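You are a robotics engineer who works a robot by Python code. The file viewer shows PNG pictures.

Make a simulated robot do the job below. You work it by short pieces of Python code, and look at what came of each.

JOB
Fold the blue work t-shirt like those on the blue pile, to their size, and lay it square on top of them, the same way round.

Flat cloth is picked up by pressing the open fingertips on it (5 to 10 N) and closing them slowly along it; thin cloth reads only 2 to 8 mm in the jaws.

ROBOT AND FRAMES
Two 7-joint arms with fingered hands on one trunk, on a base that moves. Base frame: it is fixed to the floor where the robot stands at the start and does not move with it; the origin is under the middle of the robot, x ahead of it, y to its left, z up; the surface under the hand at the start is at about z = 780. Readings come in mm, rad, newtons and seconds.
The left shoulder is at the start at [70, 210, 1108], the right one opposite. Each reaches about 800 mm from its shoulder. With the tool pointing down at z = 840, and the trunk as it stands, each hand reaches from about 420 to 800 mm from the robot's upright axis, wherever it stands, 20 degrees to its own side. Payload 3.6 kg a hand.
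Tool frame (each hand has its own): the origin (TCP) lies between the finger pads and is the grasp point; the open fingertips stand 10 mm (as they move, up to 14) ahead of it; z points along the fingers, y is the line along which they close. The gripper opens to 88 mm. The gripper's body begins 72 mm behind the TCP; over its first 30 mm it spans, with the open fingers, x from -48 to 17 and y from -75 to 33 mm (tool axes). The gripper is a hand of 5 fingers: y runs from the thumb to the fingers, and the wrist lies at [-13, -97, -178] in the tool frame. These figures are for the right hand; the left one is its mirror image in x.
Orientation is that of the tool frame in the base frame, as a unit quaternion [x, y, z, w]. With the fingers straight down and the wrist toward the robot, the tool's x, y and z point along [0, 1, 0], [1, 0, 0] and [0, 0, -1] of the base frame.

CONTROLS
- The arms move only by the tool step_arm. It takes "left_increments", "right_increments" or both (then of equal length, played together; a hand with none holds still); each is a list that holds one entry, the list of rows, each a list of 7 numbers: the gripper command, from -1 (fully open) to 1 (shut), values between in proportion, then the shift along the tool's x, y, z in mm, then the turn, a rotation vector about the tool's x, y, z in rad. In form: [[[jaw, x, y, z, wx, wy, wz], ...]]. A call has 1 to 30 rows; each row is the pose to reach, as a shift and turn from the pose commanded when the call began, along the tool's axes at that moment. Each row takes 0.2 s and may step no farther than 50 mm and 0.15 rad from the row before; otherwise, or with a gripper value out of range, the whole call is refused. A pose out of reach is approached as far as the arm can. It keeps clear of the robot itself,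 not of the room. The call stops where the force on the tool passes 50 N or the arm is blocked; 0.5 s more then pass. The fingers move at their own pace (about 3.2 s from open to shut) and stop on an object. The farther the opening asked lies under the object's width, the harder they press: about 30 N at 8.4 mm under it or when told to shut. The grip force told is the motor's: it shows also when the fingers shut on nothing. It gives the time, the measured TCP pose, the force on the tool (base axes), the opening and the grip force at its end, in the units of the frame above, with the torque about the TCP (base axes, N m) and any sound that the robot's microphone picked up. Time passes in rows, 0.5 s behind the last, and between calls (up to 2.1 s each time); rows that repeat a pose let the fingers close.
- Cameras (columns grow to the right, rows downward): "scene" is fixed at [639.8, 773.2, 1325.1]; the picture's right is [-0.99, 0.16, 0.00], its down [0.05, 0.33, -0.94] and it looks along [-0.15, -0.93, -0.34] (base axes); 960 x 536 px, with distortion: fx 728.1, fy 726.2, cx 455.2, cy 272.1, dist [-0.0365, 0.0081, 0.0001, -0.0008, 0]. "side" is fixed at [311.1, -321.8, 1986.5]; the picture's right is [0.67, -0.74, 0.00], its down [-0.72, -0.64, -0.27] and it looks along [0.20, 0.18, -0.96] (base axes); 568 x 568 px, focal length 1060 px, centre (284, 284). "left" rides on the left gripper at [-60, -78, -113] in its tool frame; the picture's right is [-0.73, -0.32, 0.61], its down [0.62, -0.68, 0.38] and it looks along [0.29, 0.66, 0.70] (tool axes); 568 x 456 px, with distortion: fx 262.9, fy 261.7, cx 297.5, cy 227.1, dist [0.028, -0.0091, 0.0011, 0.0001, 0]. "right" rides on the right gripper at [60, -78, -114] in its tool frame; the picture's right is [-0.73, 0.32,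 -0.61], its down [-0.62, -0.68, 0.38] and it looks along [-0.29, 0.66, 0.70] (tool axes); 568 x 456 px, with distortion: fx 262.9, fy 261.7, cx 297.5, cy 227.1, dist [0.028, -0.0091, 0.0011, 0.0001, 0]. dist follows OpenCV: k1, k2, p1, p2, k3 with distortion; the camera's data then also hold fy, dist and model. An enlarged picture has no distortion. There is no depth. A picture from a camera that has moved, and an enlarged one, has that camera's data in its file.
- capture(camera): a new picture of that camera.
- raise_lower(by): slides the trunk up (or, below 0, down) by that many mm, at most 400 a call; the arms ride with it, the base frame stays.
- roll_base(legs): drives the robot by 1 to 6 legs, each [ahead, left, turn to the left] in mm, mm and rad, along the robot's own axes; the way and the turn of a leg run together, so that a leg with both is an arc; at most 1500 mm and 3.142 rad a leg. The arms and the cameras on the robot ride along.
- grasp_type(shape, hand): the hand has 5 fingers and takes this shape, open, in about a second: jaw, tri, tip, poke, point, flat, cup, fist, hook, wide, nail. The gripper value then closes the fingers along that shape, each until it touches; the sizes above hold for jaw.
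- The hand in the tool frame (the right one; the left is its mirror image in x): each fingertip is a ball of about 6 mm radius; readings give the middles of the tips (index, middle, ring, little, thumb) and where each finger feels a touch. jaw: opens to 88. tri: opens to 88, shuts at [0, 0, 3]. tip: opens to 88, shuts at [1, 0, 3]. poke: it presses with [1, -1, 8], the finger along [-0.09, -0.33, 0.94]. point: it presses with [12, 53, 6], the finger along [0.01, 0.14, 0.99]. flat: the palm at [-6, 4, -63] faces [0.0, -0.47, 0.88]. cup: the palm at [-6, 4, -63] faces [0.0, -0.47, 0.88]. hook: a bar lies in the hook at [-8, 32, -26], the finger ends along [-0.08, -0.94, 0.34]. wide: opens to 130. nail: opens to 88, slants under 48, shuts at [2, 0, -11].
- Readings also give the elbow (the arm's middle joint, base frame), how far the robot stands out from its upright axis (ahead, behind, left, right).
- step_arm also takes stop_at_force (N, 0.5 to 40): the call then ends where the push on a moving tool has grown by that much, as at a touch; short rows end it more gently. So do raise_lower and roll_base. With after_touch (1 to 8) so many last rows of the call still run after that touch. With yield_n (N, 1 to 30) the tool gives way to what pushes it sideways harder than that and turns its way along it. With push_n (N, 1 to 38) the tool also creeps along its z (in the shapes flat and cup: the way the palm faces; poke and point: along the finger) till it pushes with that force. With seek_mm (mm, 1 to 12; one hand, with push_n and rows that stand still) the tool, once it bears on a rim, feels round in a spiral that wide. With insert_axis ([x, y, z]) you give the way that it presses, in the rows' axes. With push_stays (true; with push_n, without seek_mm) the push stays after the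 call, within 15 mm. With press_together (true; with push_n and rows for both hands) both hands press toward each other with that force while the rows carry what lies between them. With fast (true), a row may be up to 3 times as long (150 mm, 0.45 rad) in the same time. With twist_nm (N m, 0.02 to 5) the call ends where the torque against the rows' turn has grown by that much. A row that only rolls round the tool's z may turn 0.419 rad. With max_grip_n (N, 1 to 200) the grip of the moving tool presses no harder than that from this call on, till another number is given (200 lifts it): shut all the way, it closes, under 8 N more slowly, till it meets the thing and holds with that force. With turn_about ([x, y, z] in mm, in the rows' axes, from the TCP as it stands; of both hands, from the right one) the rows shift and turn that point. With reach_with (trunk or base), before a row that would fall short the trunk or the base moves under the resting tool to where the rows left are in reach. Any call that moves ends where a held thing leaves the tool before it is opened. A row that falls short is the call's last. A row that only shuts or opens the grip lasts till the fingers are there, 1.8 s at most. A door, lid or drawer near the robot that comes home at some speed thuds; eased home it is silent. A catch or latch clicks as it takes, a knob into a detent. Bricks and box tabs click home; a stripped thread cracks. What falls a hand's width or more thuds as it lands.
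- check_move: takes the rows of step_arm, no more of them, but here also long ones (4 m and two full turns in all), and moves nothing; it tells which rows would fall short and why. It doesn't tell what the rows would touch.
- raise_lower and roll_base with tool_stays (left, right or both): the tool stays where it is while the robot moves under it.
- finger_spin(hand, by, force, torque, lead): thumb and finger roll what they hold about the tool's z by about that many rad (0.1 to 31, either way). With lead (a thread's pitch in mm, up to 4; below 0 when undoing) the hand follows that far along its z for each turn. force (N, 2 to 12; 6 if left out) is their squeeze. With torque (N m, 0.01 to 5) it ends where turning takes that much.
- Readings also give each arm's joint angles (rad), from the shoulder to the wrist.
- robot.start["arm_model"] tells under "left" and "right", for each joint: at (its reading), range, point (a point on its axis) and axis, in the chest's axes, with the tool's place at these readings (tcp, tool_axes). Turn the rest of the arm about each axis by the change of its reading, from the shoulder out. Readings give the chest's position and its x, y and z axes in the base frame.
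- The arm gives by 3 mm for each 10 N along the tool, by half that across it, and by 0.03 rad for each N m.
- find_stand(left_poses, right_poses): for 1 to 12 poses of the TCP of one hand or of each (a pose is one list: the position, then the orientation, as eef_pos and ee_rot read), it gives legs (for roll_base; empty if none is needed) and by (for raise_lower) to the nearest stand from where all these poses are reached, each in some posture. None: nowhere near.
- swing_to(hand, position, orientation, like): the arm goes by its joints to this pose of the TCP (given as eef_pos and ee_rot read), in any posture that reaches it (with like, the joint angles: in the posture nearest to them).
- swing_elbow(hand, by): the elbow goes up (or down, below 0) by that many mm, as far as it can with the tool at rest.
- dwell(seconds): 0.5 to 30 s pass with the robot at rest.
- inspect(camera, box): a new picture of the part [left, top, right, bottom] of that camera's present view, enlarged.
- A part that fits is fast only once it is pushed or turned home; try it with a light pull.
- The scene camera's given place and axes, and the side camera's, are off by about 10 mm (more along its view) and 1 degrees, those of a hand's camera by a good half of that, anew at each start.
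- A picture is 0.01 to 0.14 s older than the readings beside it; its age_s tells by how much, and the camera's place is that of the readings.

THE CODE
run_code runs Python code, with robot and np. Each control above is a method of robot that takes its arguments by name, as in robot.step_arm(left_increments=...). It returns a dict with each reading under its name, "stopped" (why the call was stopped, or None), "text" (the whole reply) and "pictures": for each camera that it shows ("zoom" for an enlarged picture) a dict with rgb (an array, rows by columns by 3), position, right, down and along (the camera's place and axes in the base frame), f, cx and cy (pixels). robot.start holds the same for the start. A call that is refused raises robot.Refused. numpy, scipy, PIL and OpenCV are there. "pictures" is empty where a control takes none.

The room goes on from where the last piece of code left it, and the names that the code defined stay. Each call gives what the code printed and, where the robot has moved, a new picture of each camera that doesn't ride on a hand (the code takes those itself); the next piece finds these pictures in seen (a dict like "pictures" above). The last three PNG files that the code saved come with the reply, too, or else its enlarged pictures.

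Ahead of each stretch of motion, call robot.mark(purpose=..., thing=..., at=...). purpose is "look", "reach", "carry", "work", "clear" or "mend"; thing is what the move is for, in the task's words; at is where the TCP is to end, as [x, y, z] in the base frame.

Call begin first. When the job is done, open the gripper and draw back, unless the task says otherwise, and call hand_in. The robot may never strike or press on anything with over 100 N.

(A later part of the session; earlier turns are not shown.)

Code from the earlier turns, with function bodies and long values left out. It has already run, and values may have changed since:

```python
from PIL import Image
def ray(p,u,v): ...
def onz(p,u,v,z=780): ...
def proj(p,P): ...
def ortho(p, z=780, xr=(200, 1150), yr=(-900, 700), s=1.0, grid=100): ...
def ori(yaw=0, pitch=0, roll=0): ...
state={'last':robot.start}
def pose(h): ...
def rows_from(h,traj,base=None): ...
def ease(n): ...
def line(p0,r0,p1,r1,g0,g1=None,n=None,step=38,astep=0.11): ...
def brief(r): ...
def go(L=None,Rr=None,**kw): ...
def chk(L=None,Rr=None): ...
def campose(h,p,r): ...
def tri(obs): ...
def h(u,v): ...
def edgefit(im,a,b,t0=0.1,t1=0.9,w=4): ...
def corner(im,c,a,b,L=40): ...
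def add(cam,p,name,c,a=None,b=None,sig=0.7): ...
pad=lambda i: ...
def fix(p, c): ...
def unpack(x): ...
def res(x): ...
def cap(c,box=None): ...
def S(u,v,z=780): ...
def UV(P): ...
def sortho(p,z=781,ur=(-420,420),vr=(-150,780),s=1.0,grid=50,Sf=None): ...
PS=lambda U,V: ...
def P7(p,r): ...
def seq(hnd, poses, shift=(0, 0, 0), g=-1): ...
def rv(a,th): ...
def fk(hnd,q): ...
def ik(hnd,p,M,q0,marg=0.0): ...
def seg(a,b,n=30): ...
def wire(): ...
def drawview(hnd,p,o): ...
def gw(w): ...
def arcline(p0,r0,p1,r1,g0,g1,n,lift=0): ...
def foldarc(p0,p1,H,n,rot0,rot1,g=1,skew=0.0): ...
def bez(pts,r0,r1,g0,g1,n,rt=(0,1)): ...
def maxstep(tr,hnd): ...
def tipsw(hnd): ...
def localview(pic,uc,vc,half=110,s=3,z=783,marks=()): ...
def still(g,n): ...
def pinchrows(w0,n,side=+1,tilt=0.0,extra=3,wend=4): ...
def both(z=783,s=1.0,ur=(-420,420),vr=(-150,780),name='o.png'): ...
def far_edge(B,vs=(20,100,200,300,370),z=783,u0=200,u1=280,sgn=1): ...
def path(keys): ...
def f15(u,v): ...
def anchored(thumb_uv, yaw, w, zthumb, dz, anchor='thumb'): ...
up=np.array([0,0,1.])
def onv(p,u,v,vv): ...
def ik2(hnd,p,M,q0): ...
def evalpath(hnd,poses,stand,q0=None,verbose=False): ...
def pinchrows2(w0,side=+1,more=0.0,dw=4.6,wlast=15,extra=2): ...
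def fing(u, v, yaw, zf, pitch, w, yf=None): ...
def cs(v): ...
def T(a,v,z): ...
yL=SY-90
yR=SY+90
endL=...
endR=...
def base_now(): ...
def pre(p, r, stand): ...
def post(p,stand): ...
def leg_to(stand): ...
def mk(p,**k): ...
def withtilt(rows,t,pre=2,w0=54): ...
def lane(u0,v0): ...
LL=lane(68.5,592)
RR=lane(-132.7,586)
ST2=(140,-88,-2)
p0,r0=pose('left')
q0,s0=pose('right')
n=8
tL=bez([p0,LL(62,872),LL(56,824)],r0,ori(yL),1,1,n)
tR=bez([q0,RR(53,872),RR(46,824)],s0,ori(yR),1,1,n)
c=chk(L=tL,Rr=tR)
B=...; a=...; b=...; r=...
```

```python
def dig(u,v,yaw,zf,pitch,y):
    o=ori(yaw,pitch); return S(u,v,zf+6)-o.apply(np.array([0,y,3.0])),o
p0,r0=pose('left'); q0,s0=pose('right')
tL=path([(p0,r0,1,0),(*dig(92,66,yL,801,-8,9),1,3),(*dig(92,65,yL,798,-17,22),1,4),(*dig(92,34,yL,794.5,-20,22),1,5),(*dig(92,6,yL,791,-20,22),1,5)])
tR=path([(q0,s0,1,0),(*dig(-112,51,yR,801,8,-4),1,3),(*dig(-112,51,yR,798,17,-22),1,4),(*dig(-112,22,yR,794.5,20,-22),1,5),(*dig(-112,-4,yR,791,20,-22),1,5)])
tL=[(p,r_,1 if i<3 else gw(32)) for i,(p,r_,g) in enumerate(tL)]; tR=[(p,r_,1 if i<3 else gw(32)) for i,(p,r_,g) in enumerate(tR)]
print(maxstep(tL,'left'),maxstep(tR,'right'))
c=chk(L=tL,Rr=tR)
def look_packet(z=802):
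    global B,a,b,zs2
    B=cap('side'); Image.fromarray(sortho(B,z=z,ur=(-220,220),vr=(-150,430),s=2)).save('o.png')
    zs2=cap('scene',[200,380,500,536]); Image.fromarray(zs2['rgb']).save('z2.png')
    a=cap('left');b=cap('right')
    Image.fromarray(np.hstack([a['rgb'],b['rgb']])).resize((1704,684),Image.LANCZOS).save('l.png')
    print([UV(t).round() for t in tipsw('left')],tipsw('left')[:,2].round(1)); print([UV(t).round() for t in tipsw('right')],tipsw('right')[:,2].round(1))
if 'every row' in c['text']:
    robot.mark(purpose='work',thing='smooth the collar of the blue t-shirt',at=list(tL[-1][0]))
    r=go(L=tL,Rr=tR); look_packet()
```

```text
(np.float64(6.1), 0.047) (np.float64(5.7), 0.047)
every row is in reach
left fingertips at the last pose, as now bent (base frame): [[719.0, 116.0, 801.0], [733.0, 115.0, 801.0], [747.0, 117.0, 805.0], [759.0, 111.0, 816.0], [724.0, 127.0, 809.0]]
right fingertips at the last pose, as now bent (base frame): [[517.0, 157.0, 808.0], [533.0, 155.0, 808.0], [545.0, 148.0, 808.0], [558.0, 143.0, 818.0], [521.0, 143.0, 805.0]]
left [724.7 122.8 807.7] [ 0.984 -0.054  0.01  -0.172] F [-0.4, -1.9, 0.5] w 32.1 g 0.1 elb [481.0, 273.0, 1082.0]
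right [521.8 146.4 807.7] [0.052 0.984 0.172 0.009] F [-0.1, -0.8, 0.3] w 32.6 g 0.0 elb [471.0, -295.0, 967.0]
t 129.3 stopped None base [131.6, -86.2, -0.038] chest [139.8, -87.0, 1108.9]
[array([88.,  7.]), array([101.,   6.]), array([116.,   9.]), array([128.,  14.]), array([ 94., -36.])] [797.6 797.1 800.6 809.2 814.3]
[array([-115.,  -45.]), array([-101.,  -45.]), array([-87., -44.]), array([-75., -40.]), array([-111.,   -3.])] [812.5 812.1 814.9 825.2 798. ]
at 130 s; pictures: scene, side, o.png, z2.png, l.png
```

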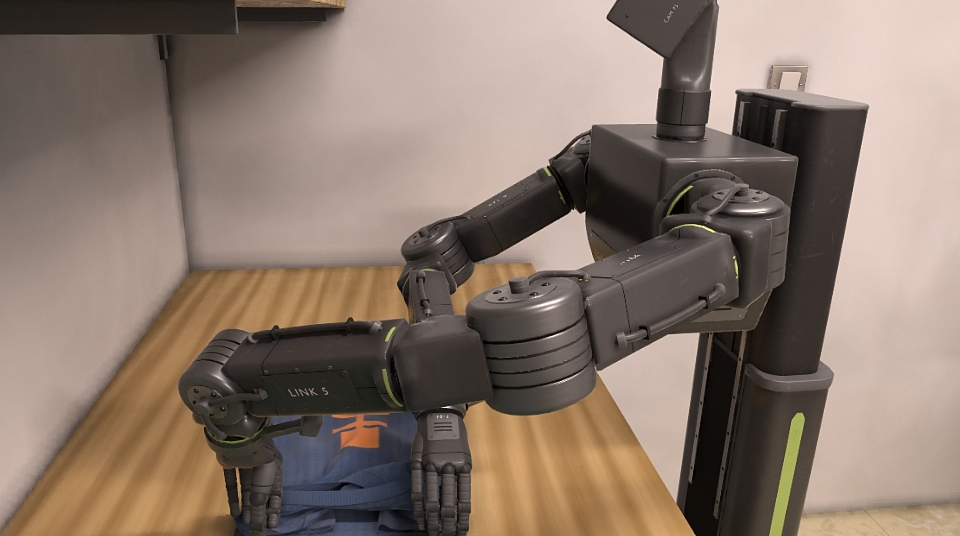

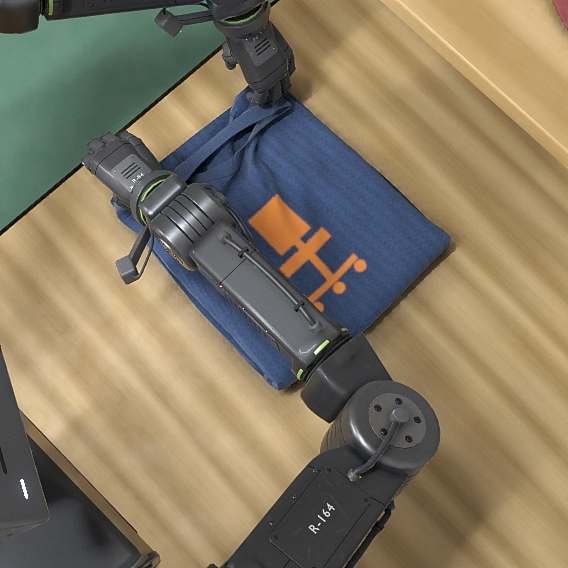

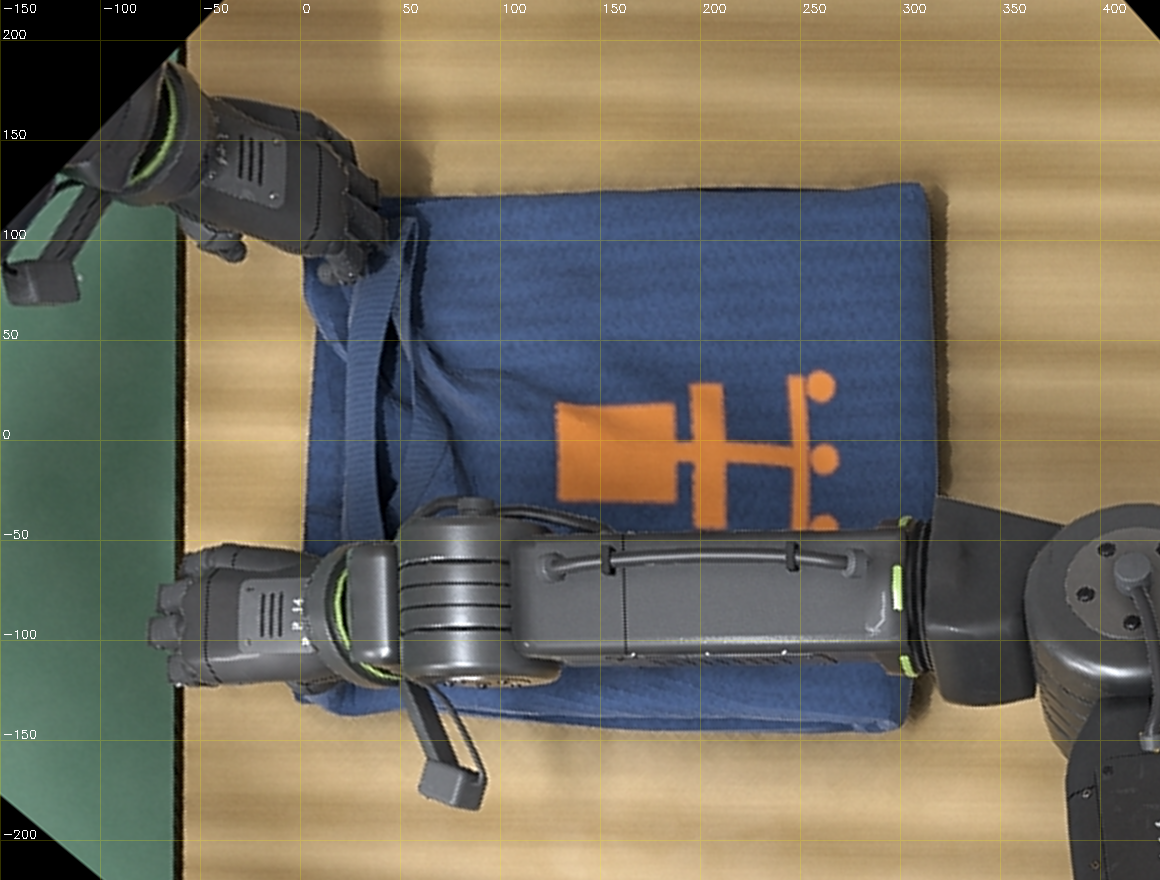

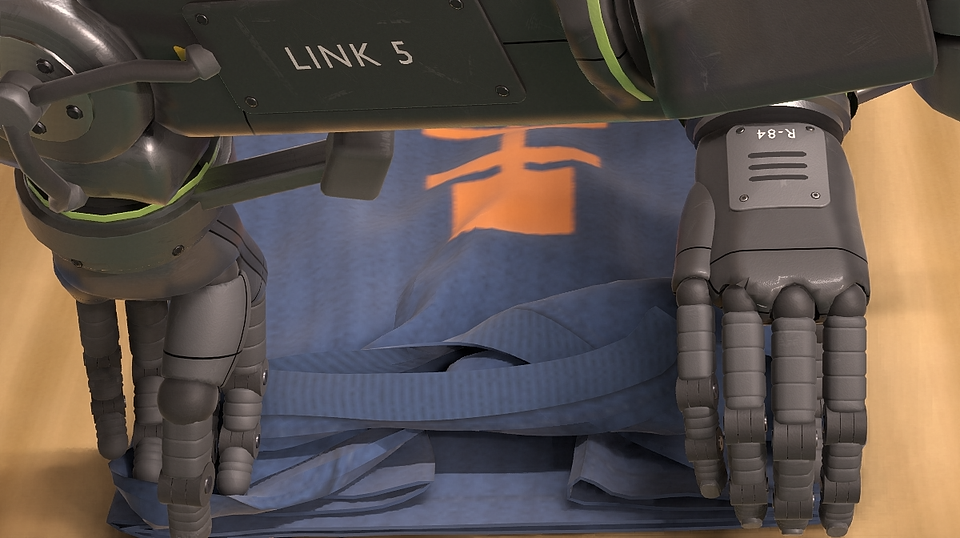

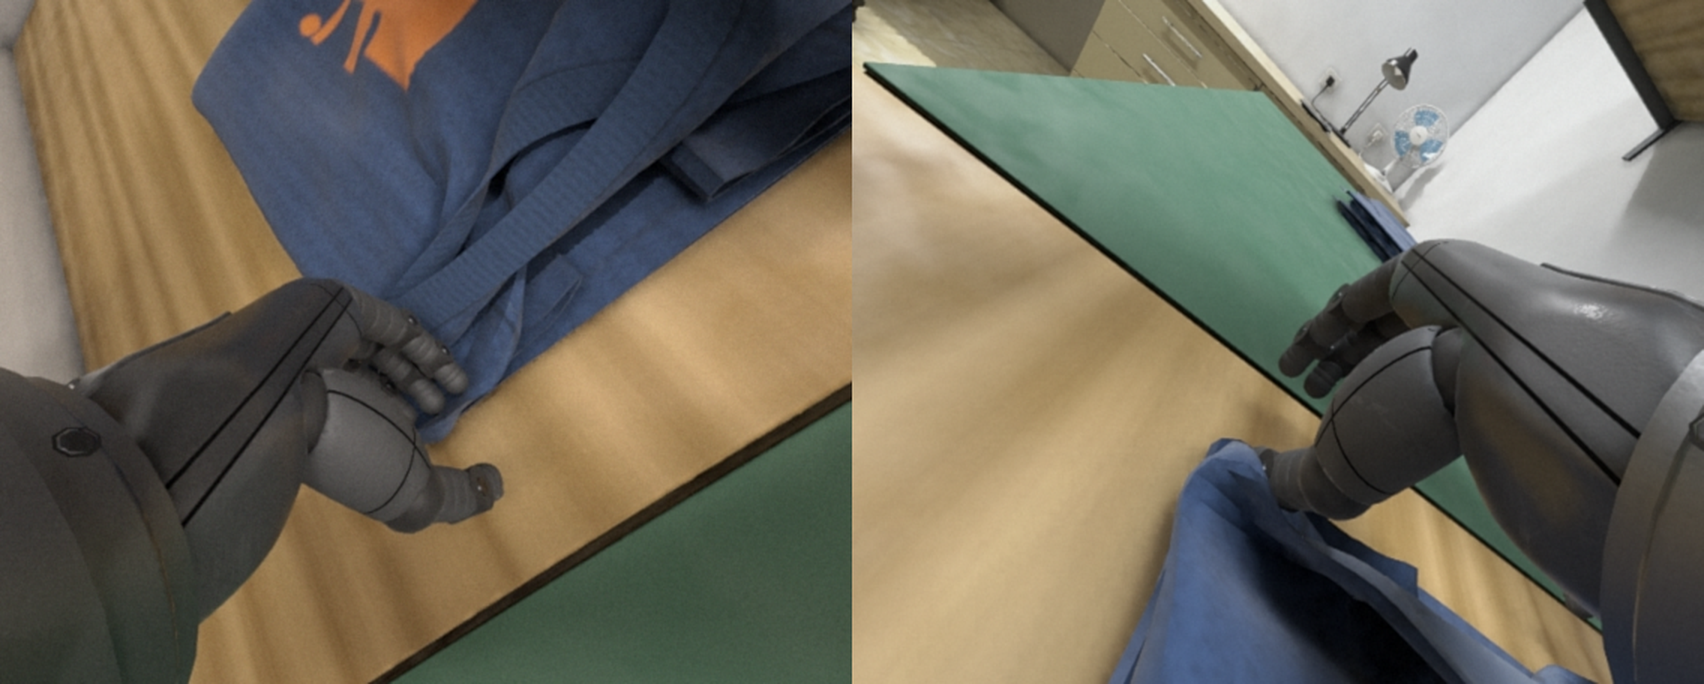

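```python
zd=cap('side',[150,60,330,240]); Image.fromarray(zd['rgb']).resize((1136,1136),Image.LANCZOS).save('z3.png')
zl=cap('left',[230,40,520,300]); Image.fromarray(zl['rgb']).resize((1136,906),Image.LANCZOS).save('z1.png')
zr=cap('right',[170,270,450,456]); Image.fromarray(zr['rgb']).resize((1136,906),Image.LANCZOS).save('z2.png')
```

```text
at 130 s; pictures: z3.png, z1.png, z2.png
```

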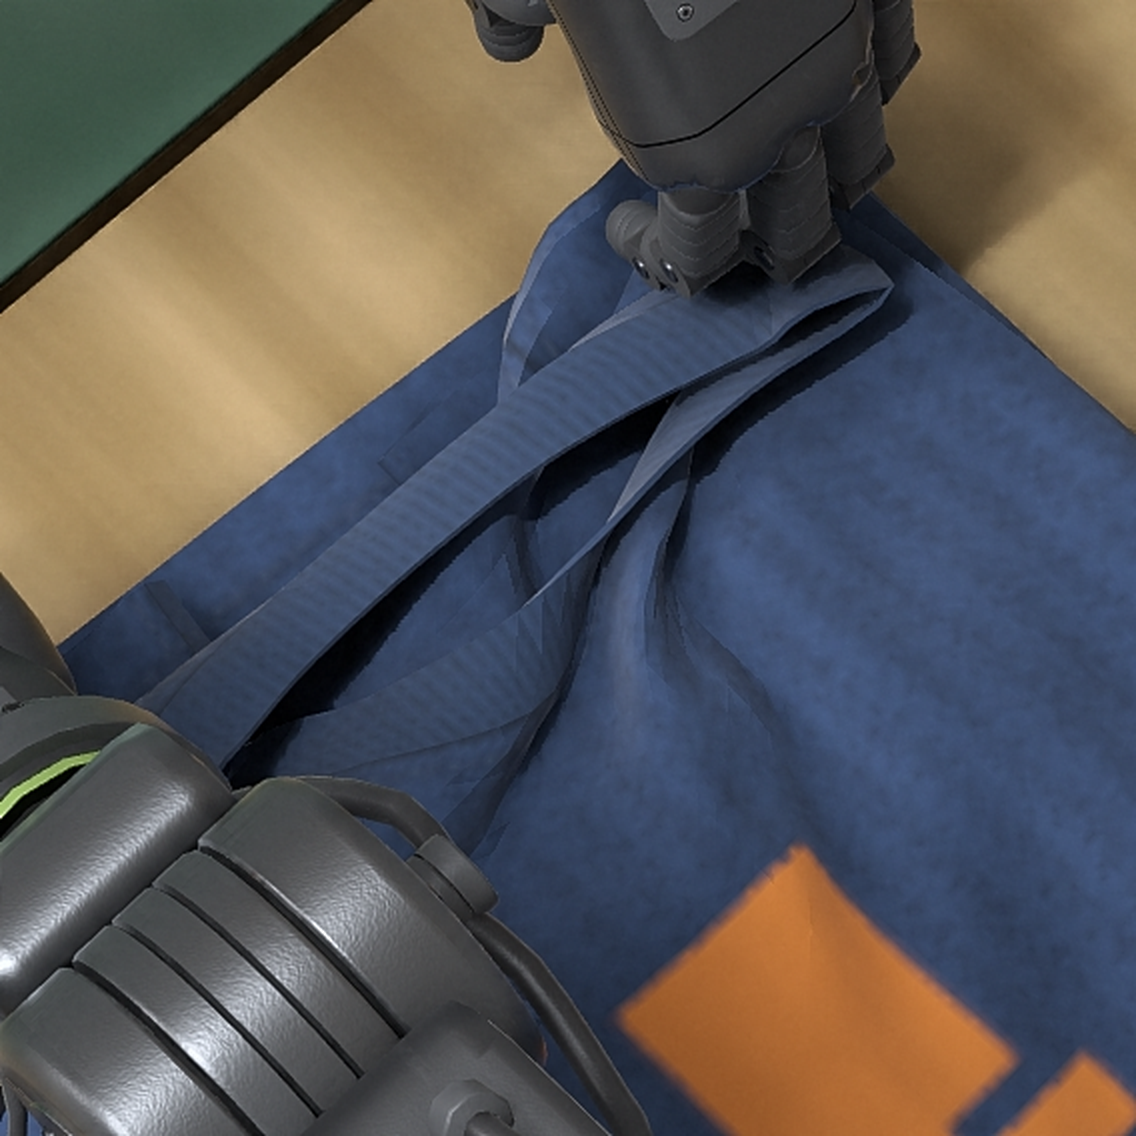

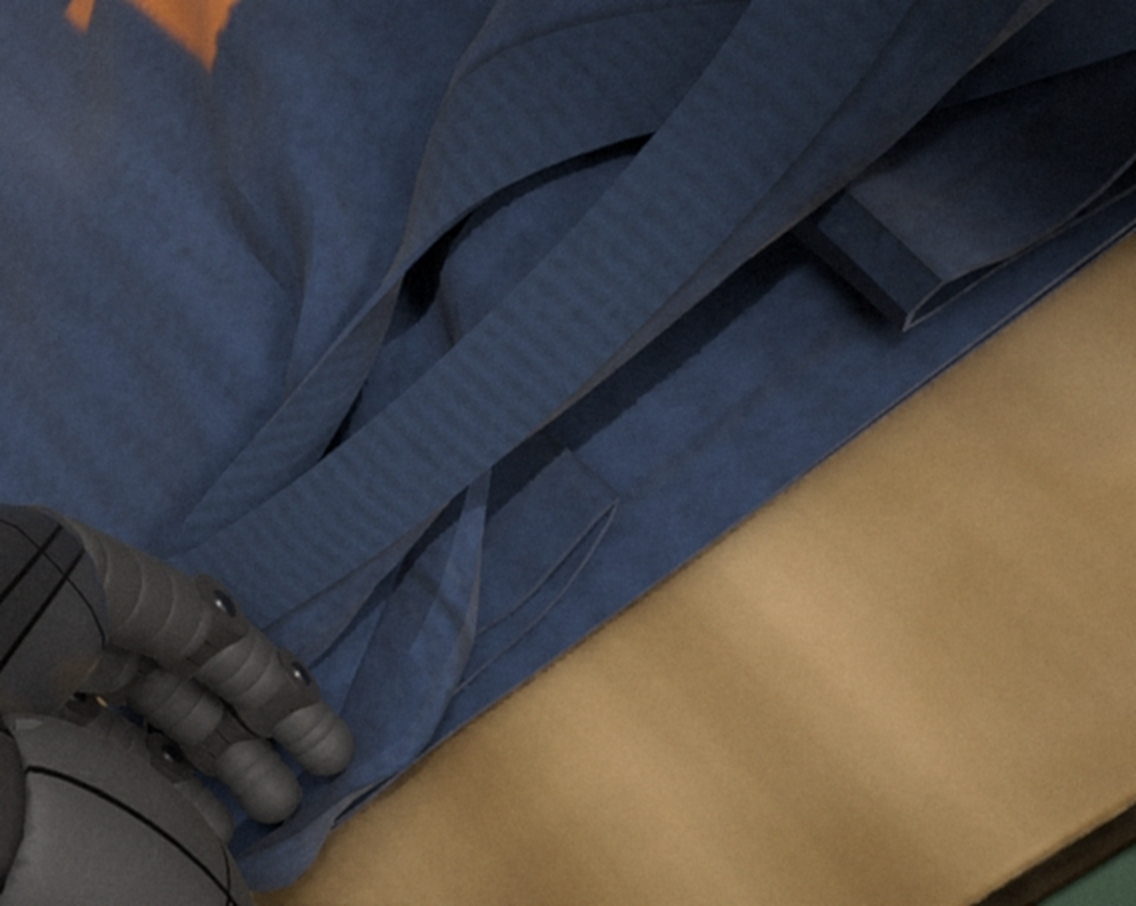

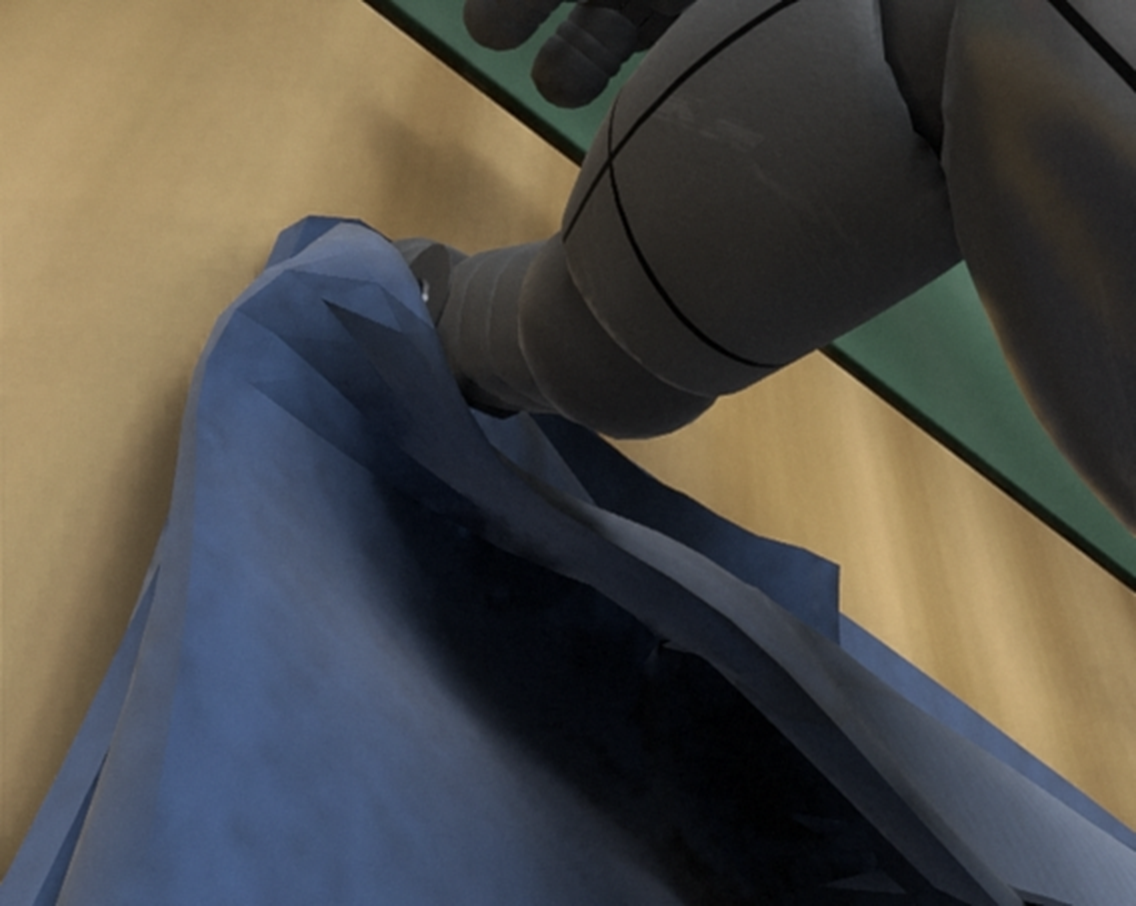

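```python
p0,r0=pose('left'); q0,s0=pose('right'); n=8
kl=dig(85,85,yL,850,-15,22); kr=dig(-95,85,yR,850,15,-22)
tL=bez([p0,p0+up*70,kl[0]+up*8,kl[0]],r0,kl[1],gw(32),gw(32),n); tR=bez([q0,q0+up*70,kr[0]+up*8,kr[0]],s0,kr[1],gw(32),gw(32),n)
c=chk(L=tL,Rr=tR)
if 'every row' in c['text']:
    robot.mark(purpose='reach',thing='turned-back collar of the blue t-shirt',at=list(kl[0]))
    r=go(L=tL,Rr=tR); look_packet(z=808)
    zs2=cap('scene',[225,425,485,536]); Image.fromarray(zs2['rgb']).resize((1728,968),Image.LANCZOS).save('z2.png')
```

```text
every row is in reach
left fingertips at the last pose, as now bent (base frame): [[705.0, 25.0, 855.0], [719.0, 25.0, 855.0], [733.0, 22.0, 858.0], [745.0, 16.0, 867.0], [714.0, 68.0, 868.0]]
right fingertips at the last pose, as now bent (base frame): [[530.0, 81.0, 867.0], [544.0, 79.0, 867.0], [558.0, 78.0, 871.0], [571.0, 75.0, 880.0], [530.0, 37.0, 856.0]]
left [712.   45.1 864.3] [ 0.99  -0.055  0.006 -0.132] F [0.2, -0.3, 0.4] w 31.7 g 0.1 elb [491.0, 257.0, 1108.0]
right [532.4  58.1 864.1] [0.057 0.989 0.134 0.008] F [0.3, 0.0, -0.2] w 31.2 g 0.1 elb [480.0, -373.0, 1011.0]
t 131.7 stopped None base [131.6, -86.2, -0.038] chest [140.1, -87.2, 1110.6]
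[array([80., 86.]), array([94., 84.]), array([108.,  87.]), array([121.,  92.]), array([87., 42.])] [856.  855.2 858.1 867.8 869. ]
[array([-98.,  42.]), array([-84.,  42.]), array([-70.,  43.]), array([-58.,  46.]), array([-96.,  86.])] [867.2 866.8 869.6 880.1 854.5]
at 132 s; pictures: scene, side, o.png, l.png, z2.png
```

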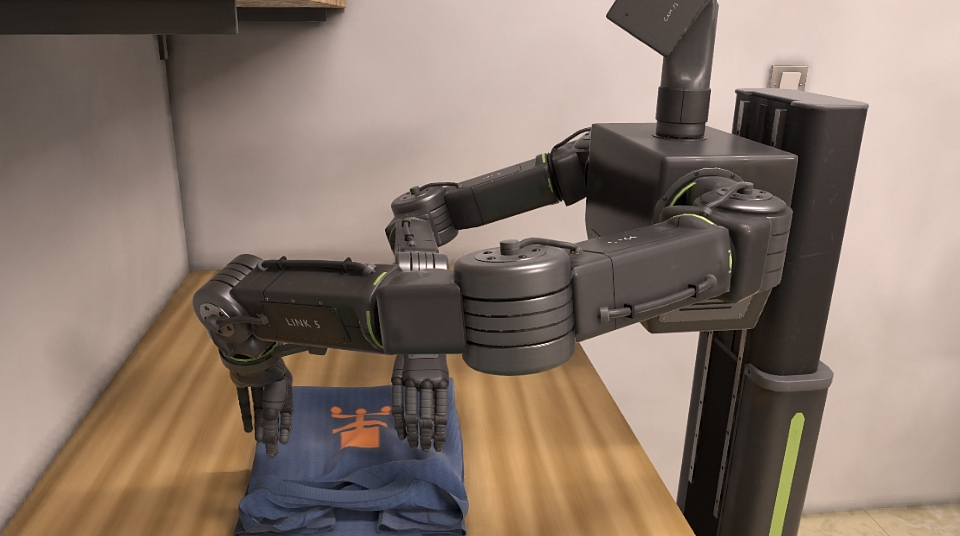

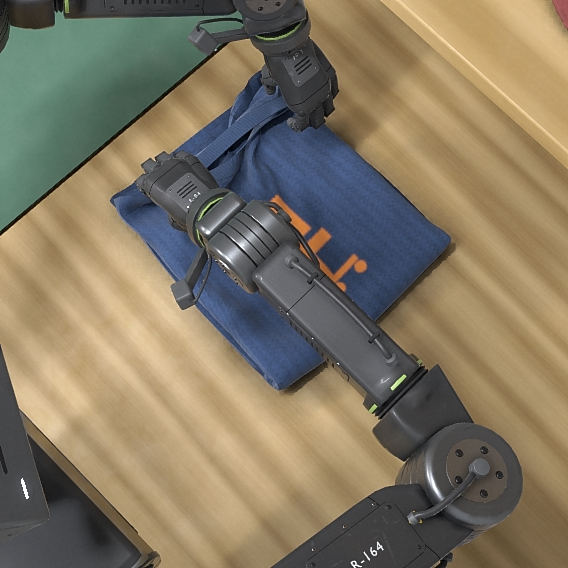

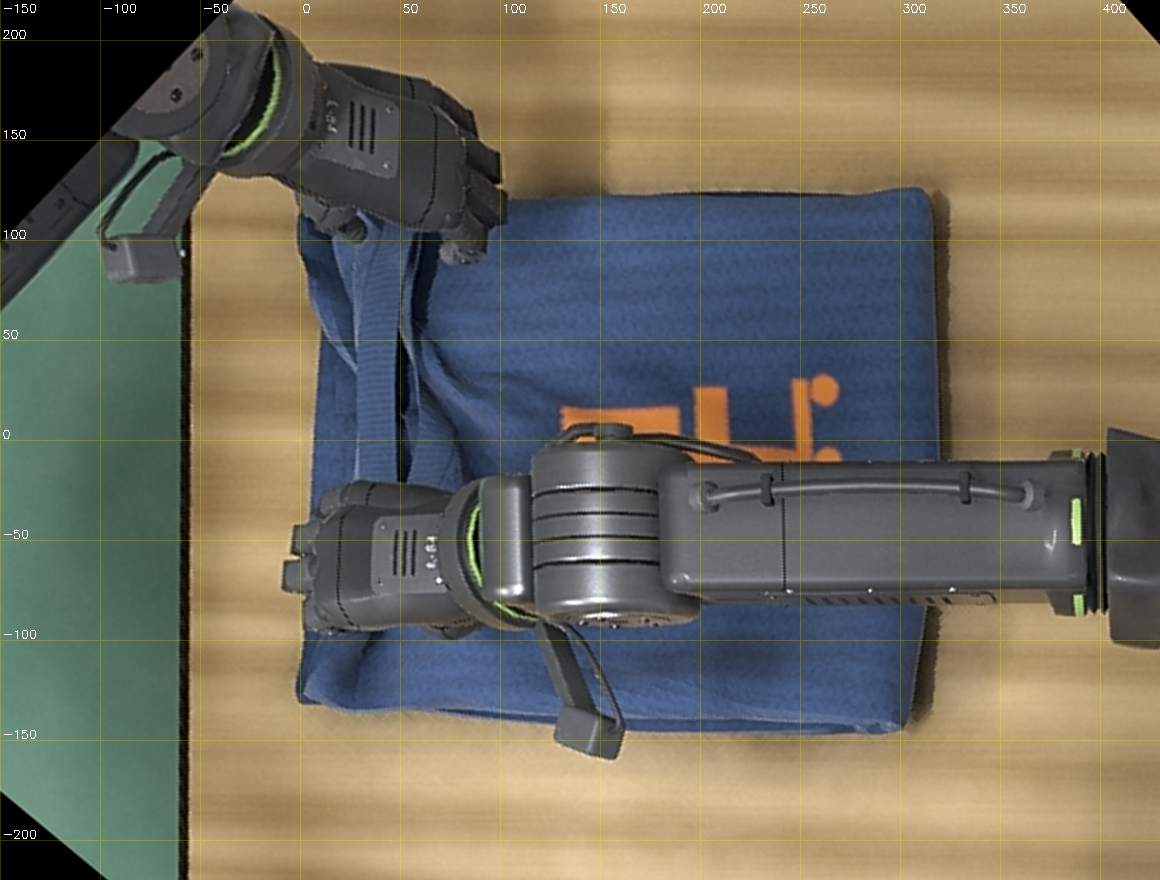

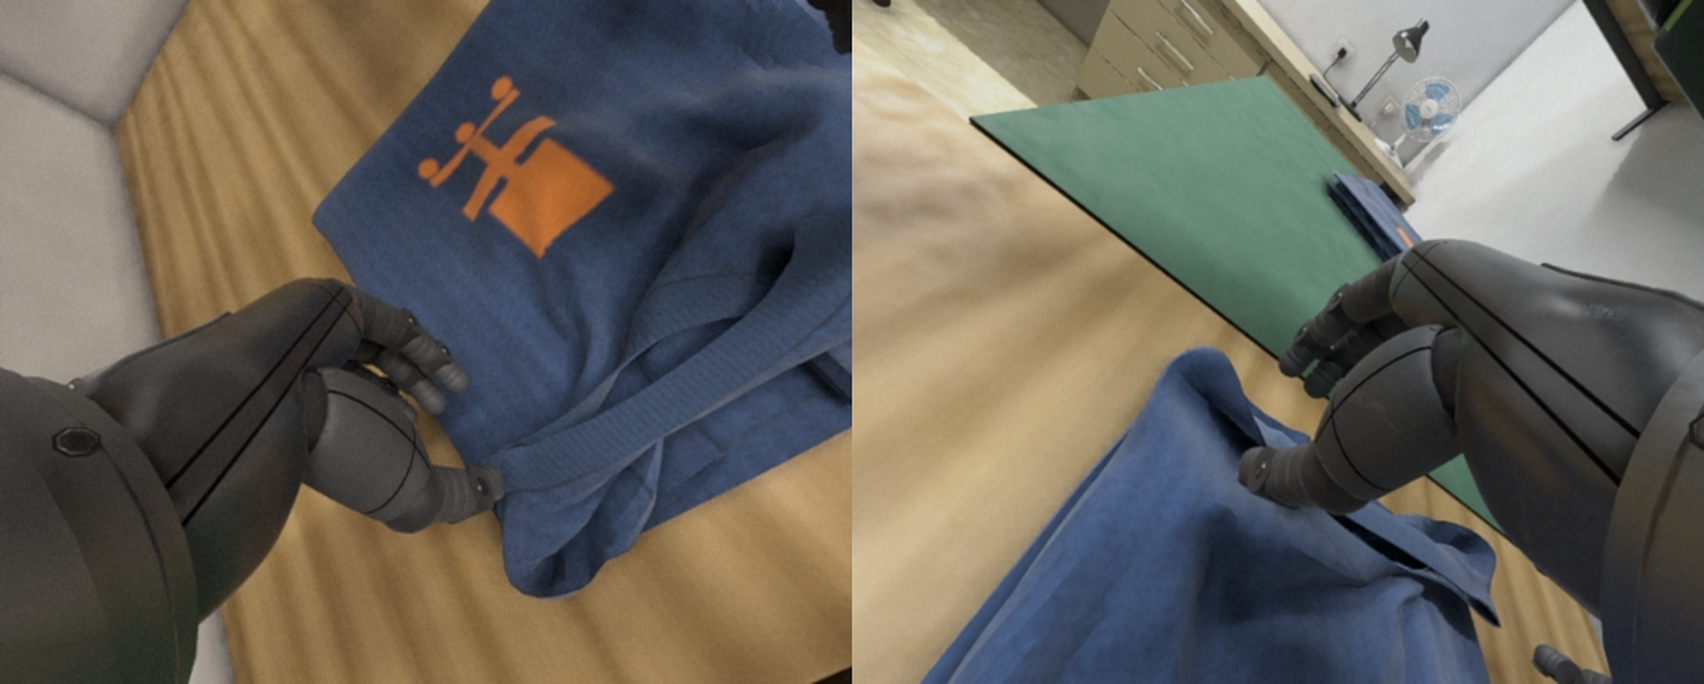

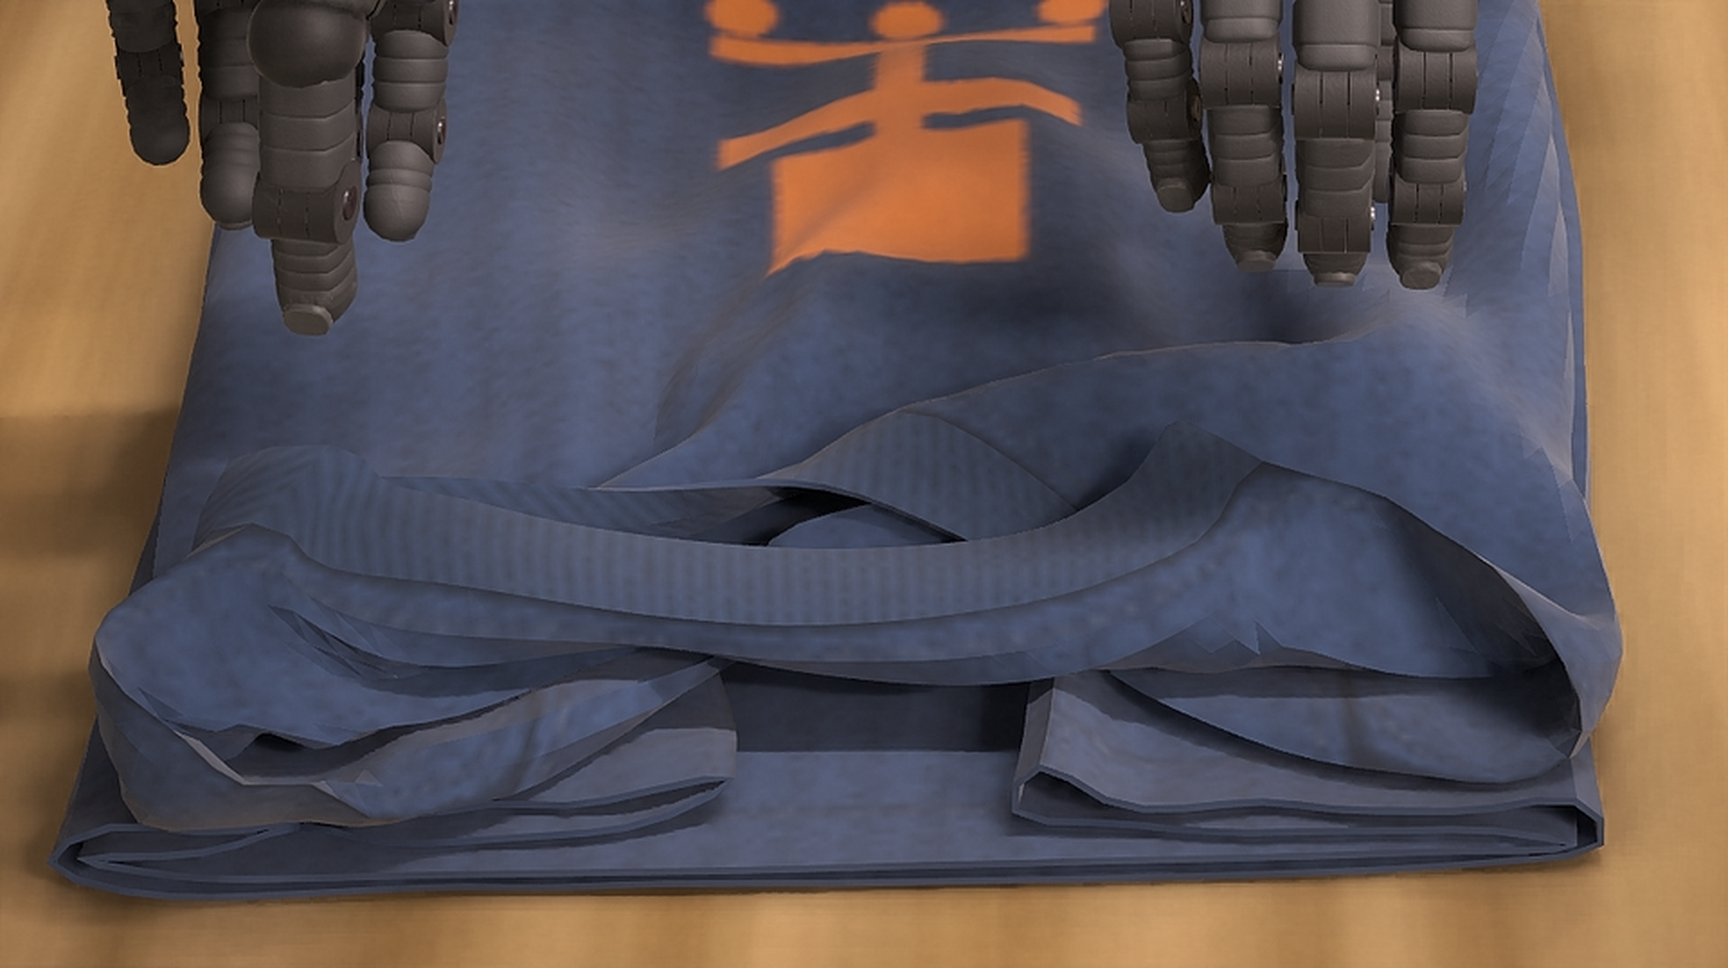

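```python
zr=cap('right',[250,280,450,440]); zl=cap('left',[400,60,568,260])
Image.fromarray(zr['rgb']).resize((1136,906),Image.LANCZOS).save('z1.png'); Image.fromarray(zl['rgb']).resize((1136,906),Image.LANCZOS).save('z3.png')
def g18(u,v): return ((u+.5)/1.8-.5,(v+.5)/1.8-.5)
print('farneck',[ (lambda Xp,e:(UV(Xp).round(),Xp[2].round(1),e))(*tri([(b,*f15(1498-852,626)),(zd,*h(892,287))]))])
print('nearneck',[ (lambda Xp,e:(UV(Xp).round(),Xp[2].round(1),e))(*tri([(a,*f15(797,222)),(zs2,*g18(1175,420))]))])
for nm,pa_,ps in [('printTL',(541,259),(770,272)),('printTR',(613,186),(1028,259)),('barL',(470,220),(720,168)),('barR',(555,118),(1078,103)),('dotL',(428,168),(742,14))]:
    Xp,e=tri([(a,*f15(*pa_)),(zs2,*g18(*ps))]); print(nm,UV(Xp).round(),Xp[2].round(1),e)
```

```text
farneck [(array([103.,  62.]), np.float64(823.6), [array([0.8, 4.6]), array([-7. , -4.7])])]
nearneck [(array([-59.,  58.]), np.float64(823.5), [array([ 0.7, -1. ]), array([-1.6,  1.1])])]
printTL [ 16. 124.] 815.0 [array([ 0.1, -0.1]), array([-0.4,  0.1])]
printTR [-33. 128.] 812.5 [array([-0., -0.]), array([-0.1,  0. ])]
barL [ 30. 191.] 796.5 [array([ 0.1, -0.1]), array([-0.3,  0. ])]
barR [-43. 188.] 809.7 [array([ 0. , -0.3]), array([-0.4,  0.3])]
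dotL [ 28. 250.] 797.8 [array([-0.2,  0.4]), array([ 1.3, -0.4])]
at 132 s; pictures: z1.png, z3.png
```

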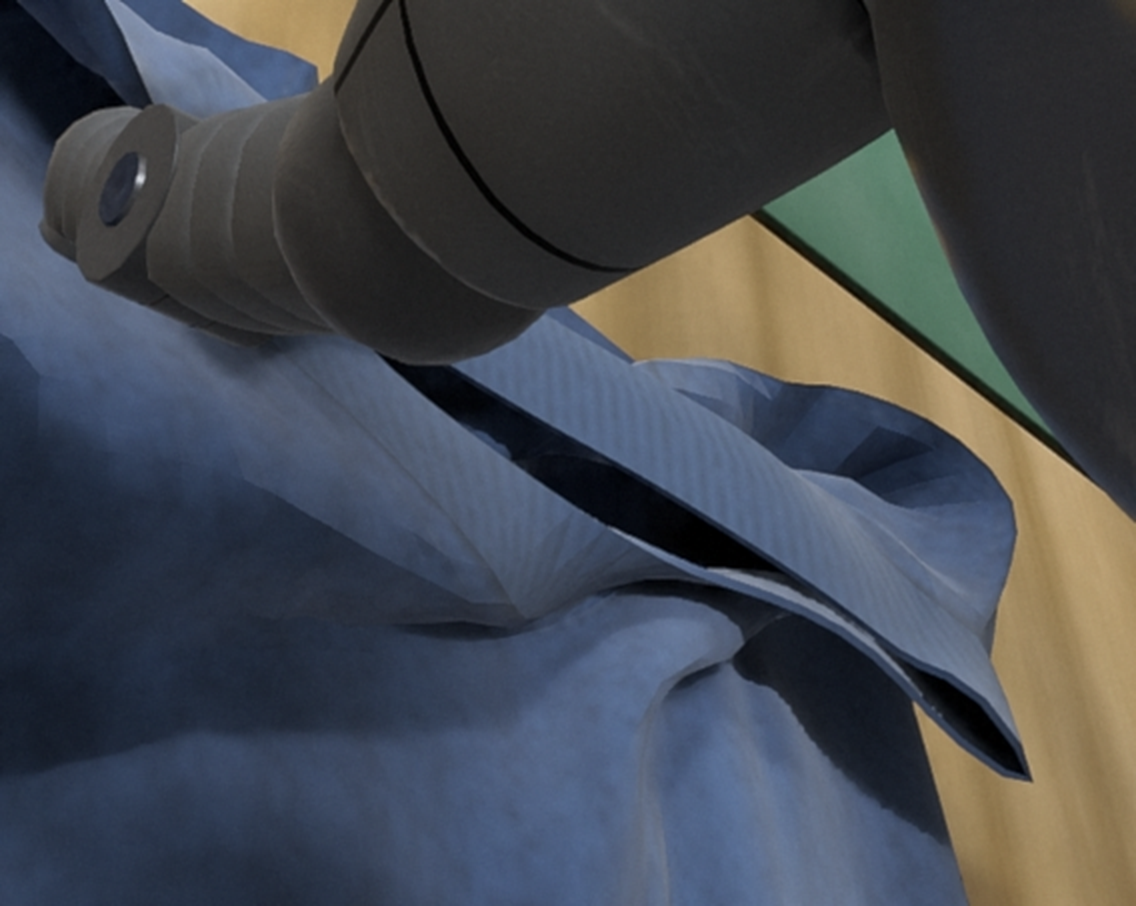

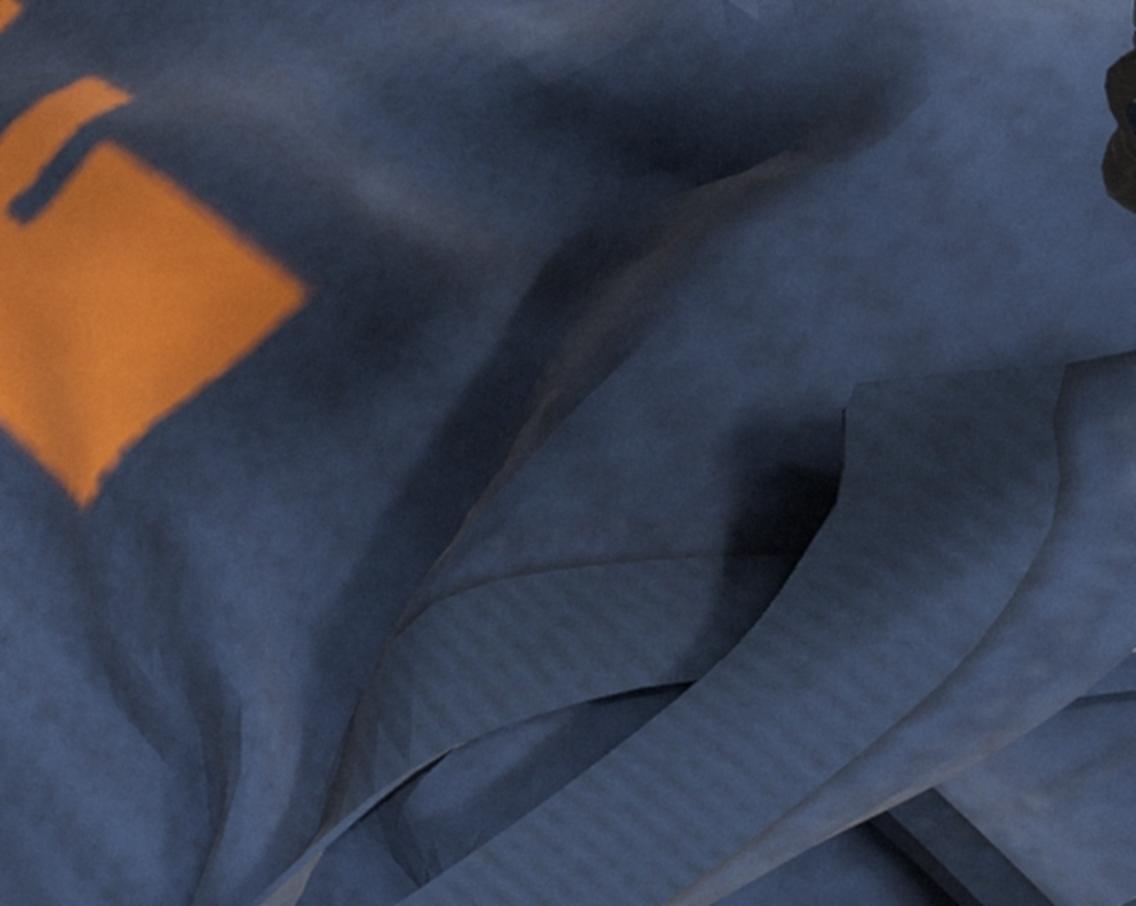

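```python
import inspect
look_packet(802)
```

```text
[array([80., 86.]), array([94., 84.]), array([108.,  87.]), array([121.,  92.]), array([87., 42.])] [856.  855.2 858.1 867.8 869. ]
[array([-98.,  42.]), array([-84.,  42.]), array([-70.,  43.]), array([-58.,  46.]), array([-96.,  86.])] [867.2 866.8 869.6 880.1 854.5]
at 132 s; pictures: o.png, z2.png, l.png
```

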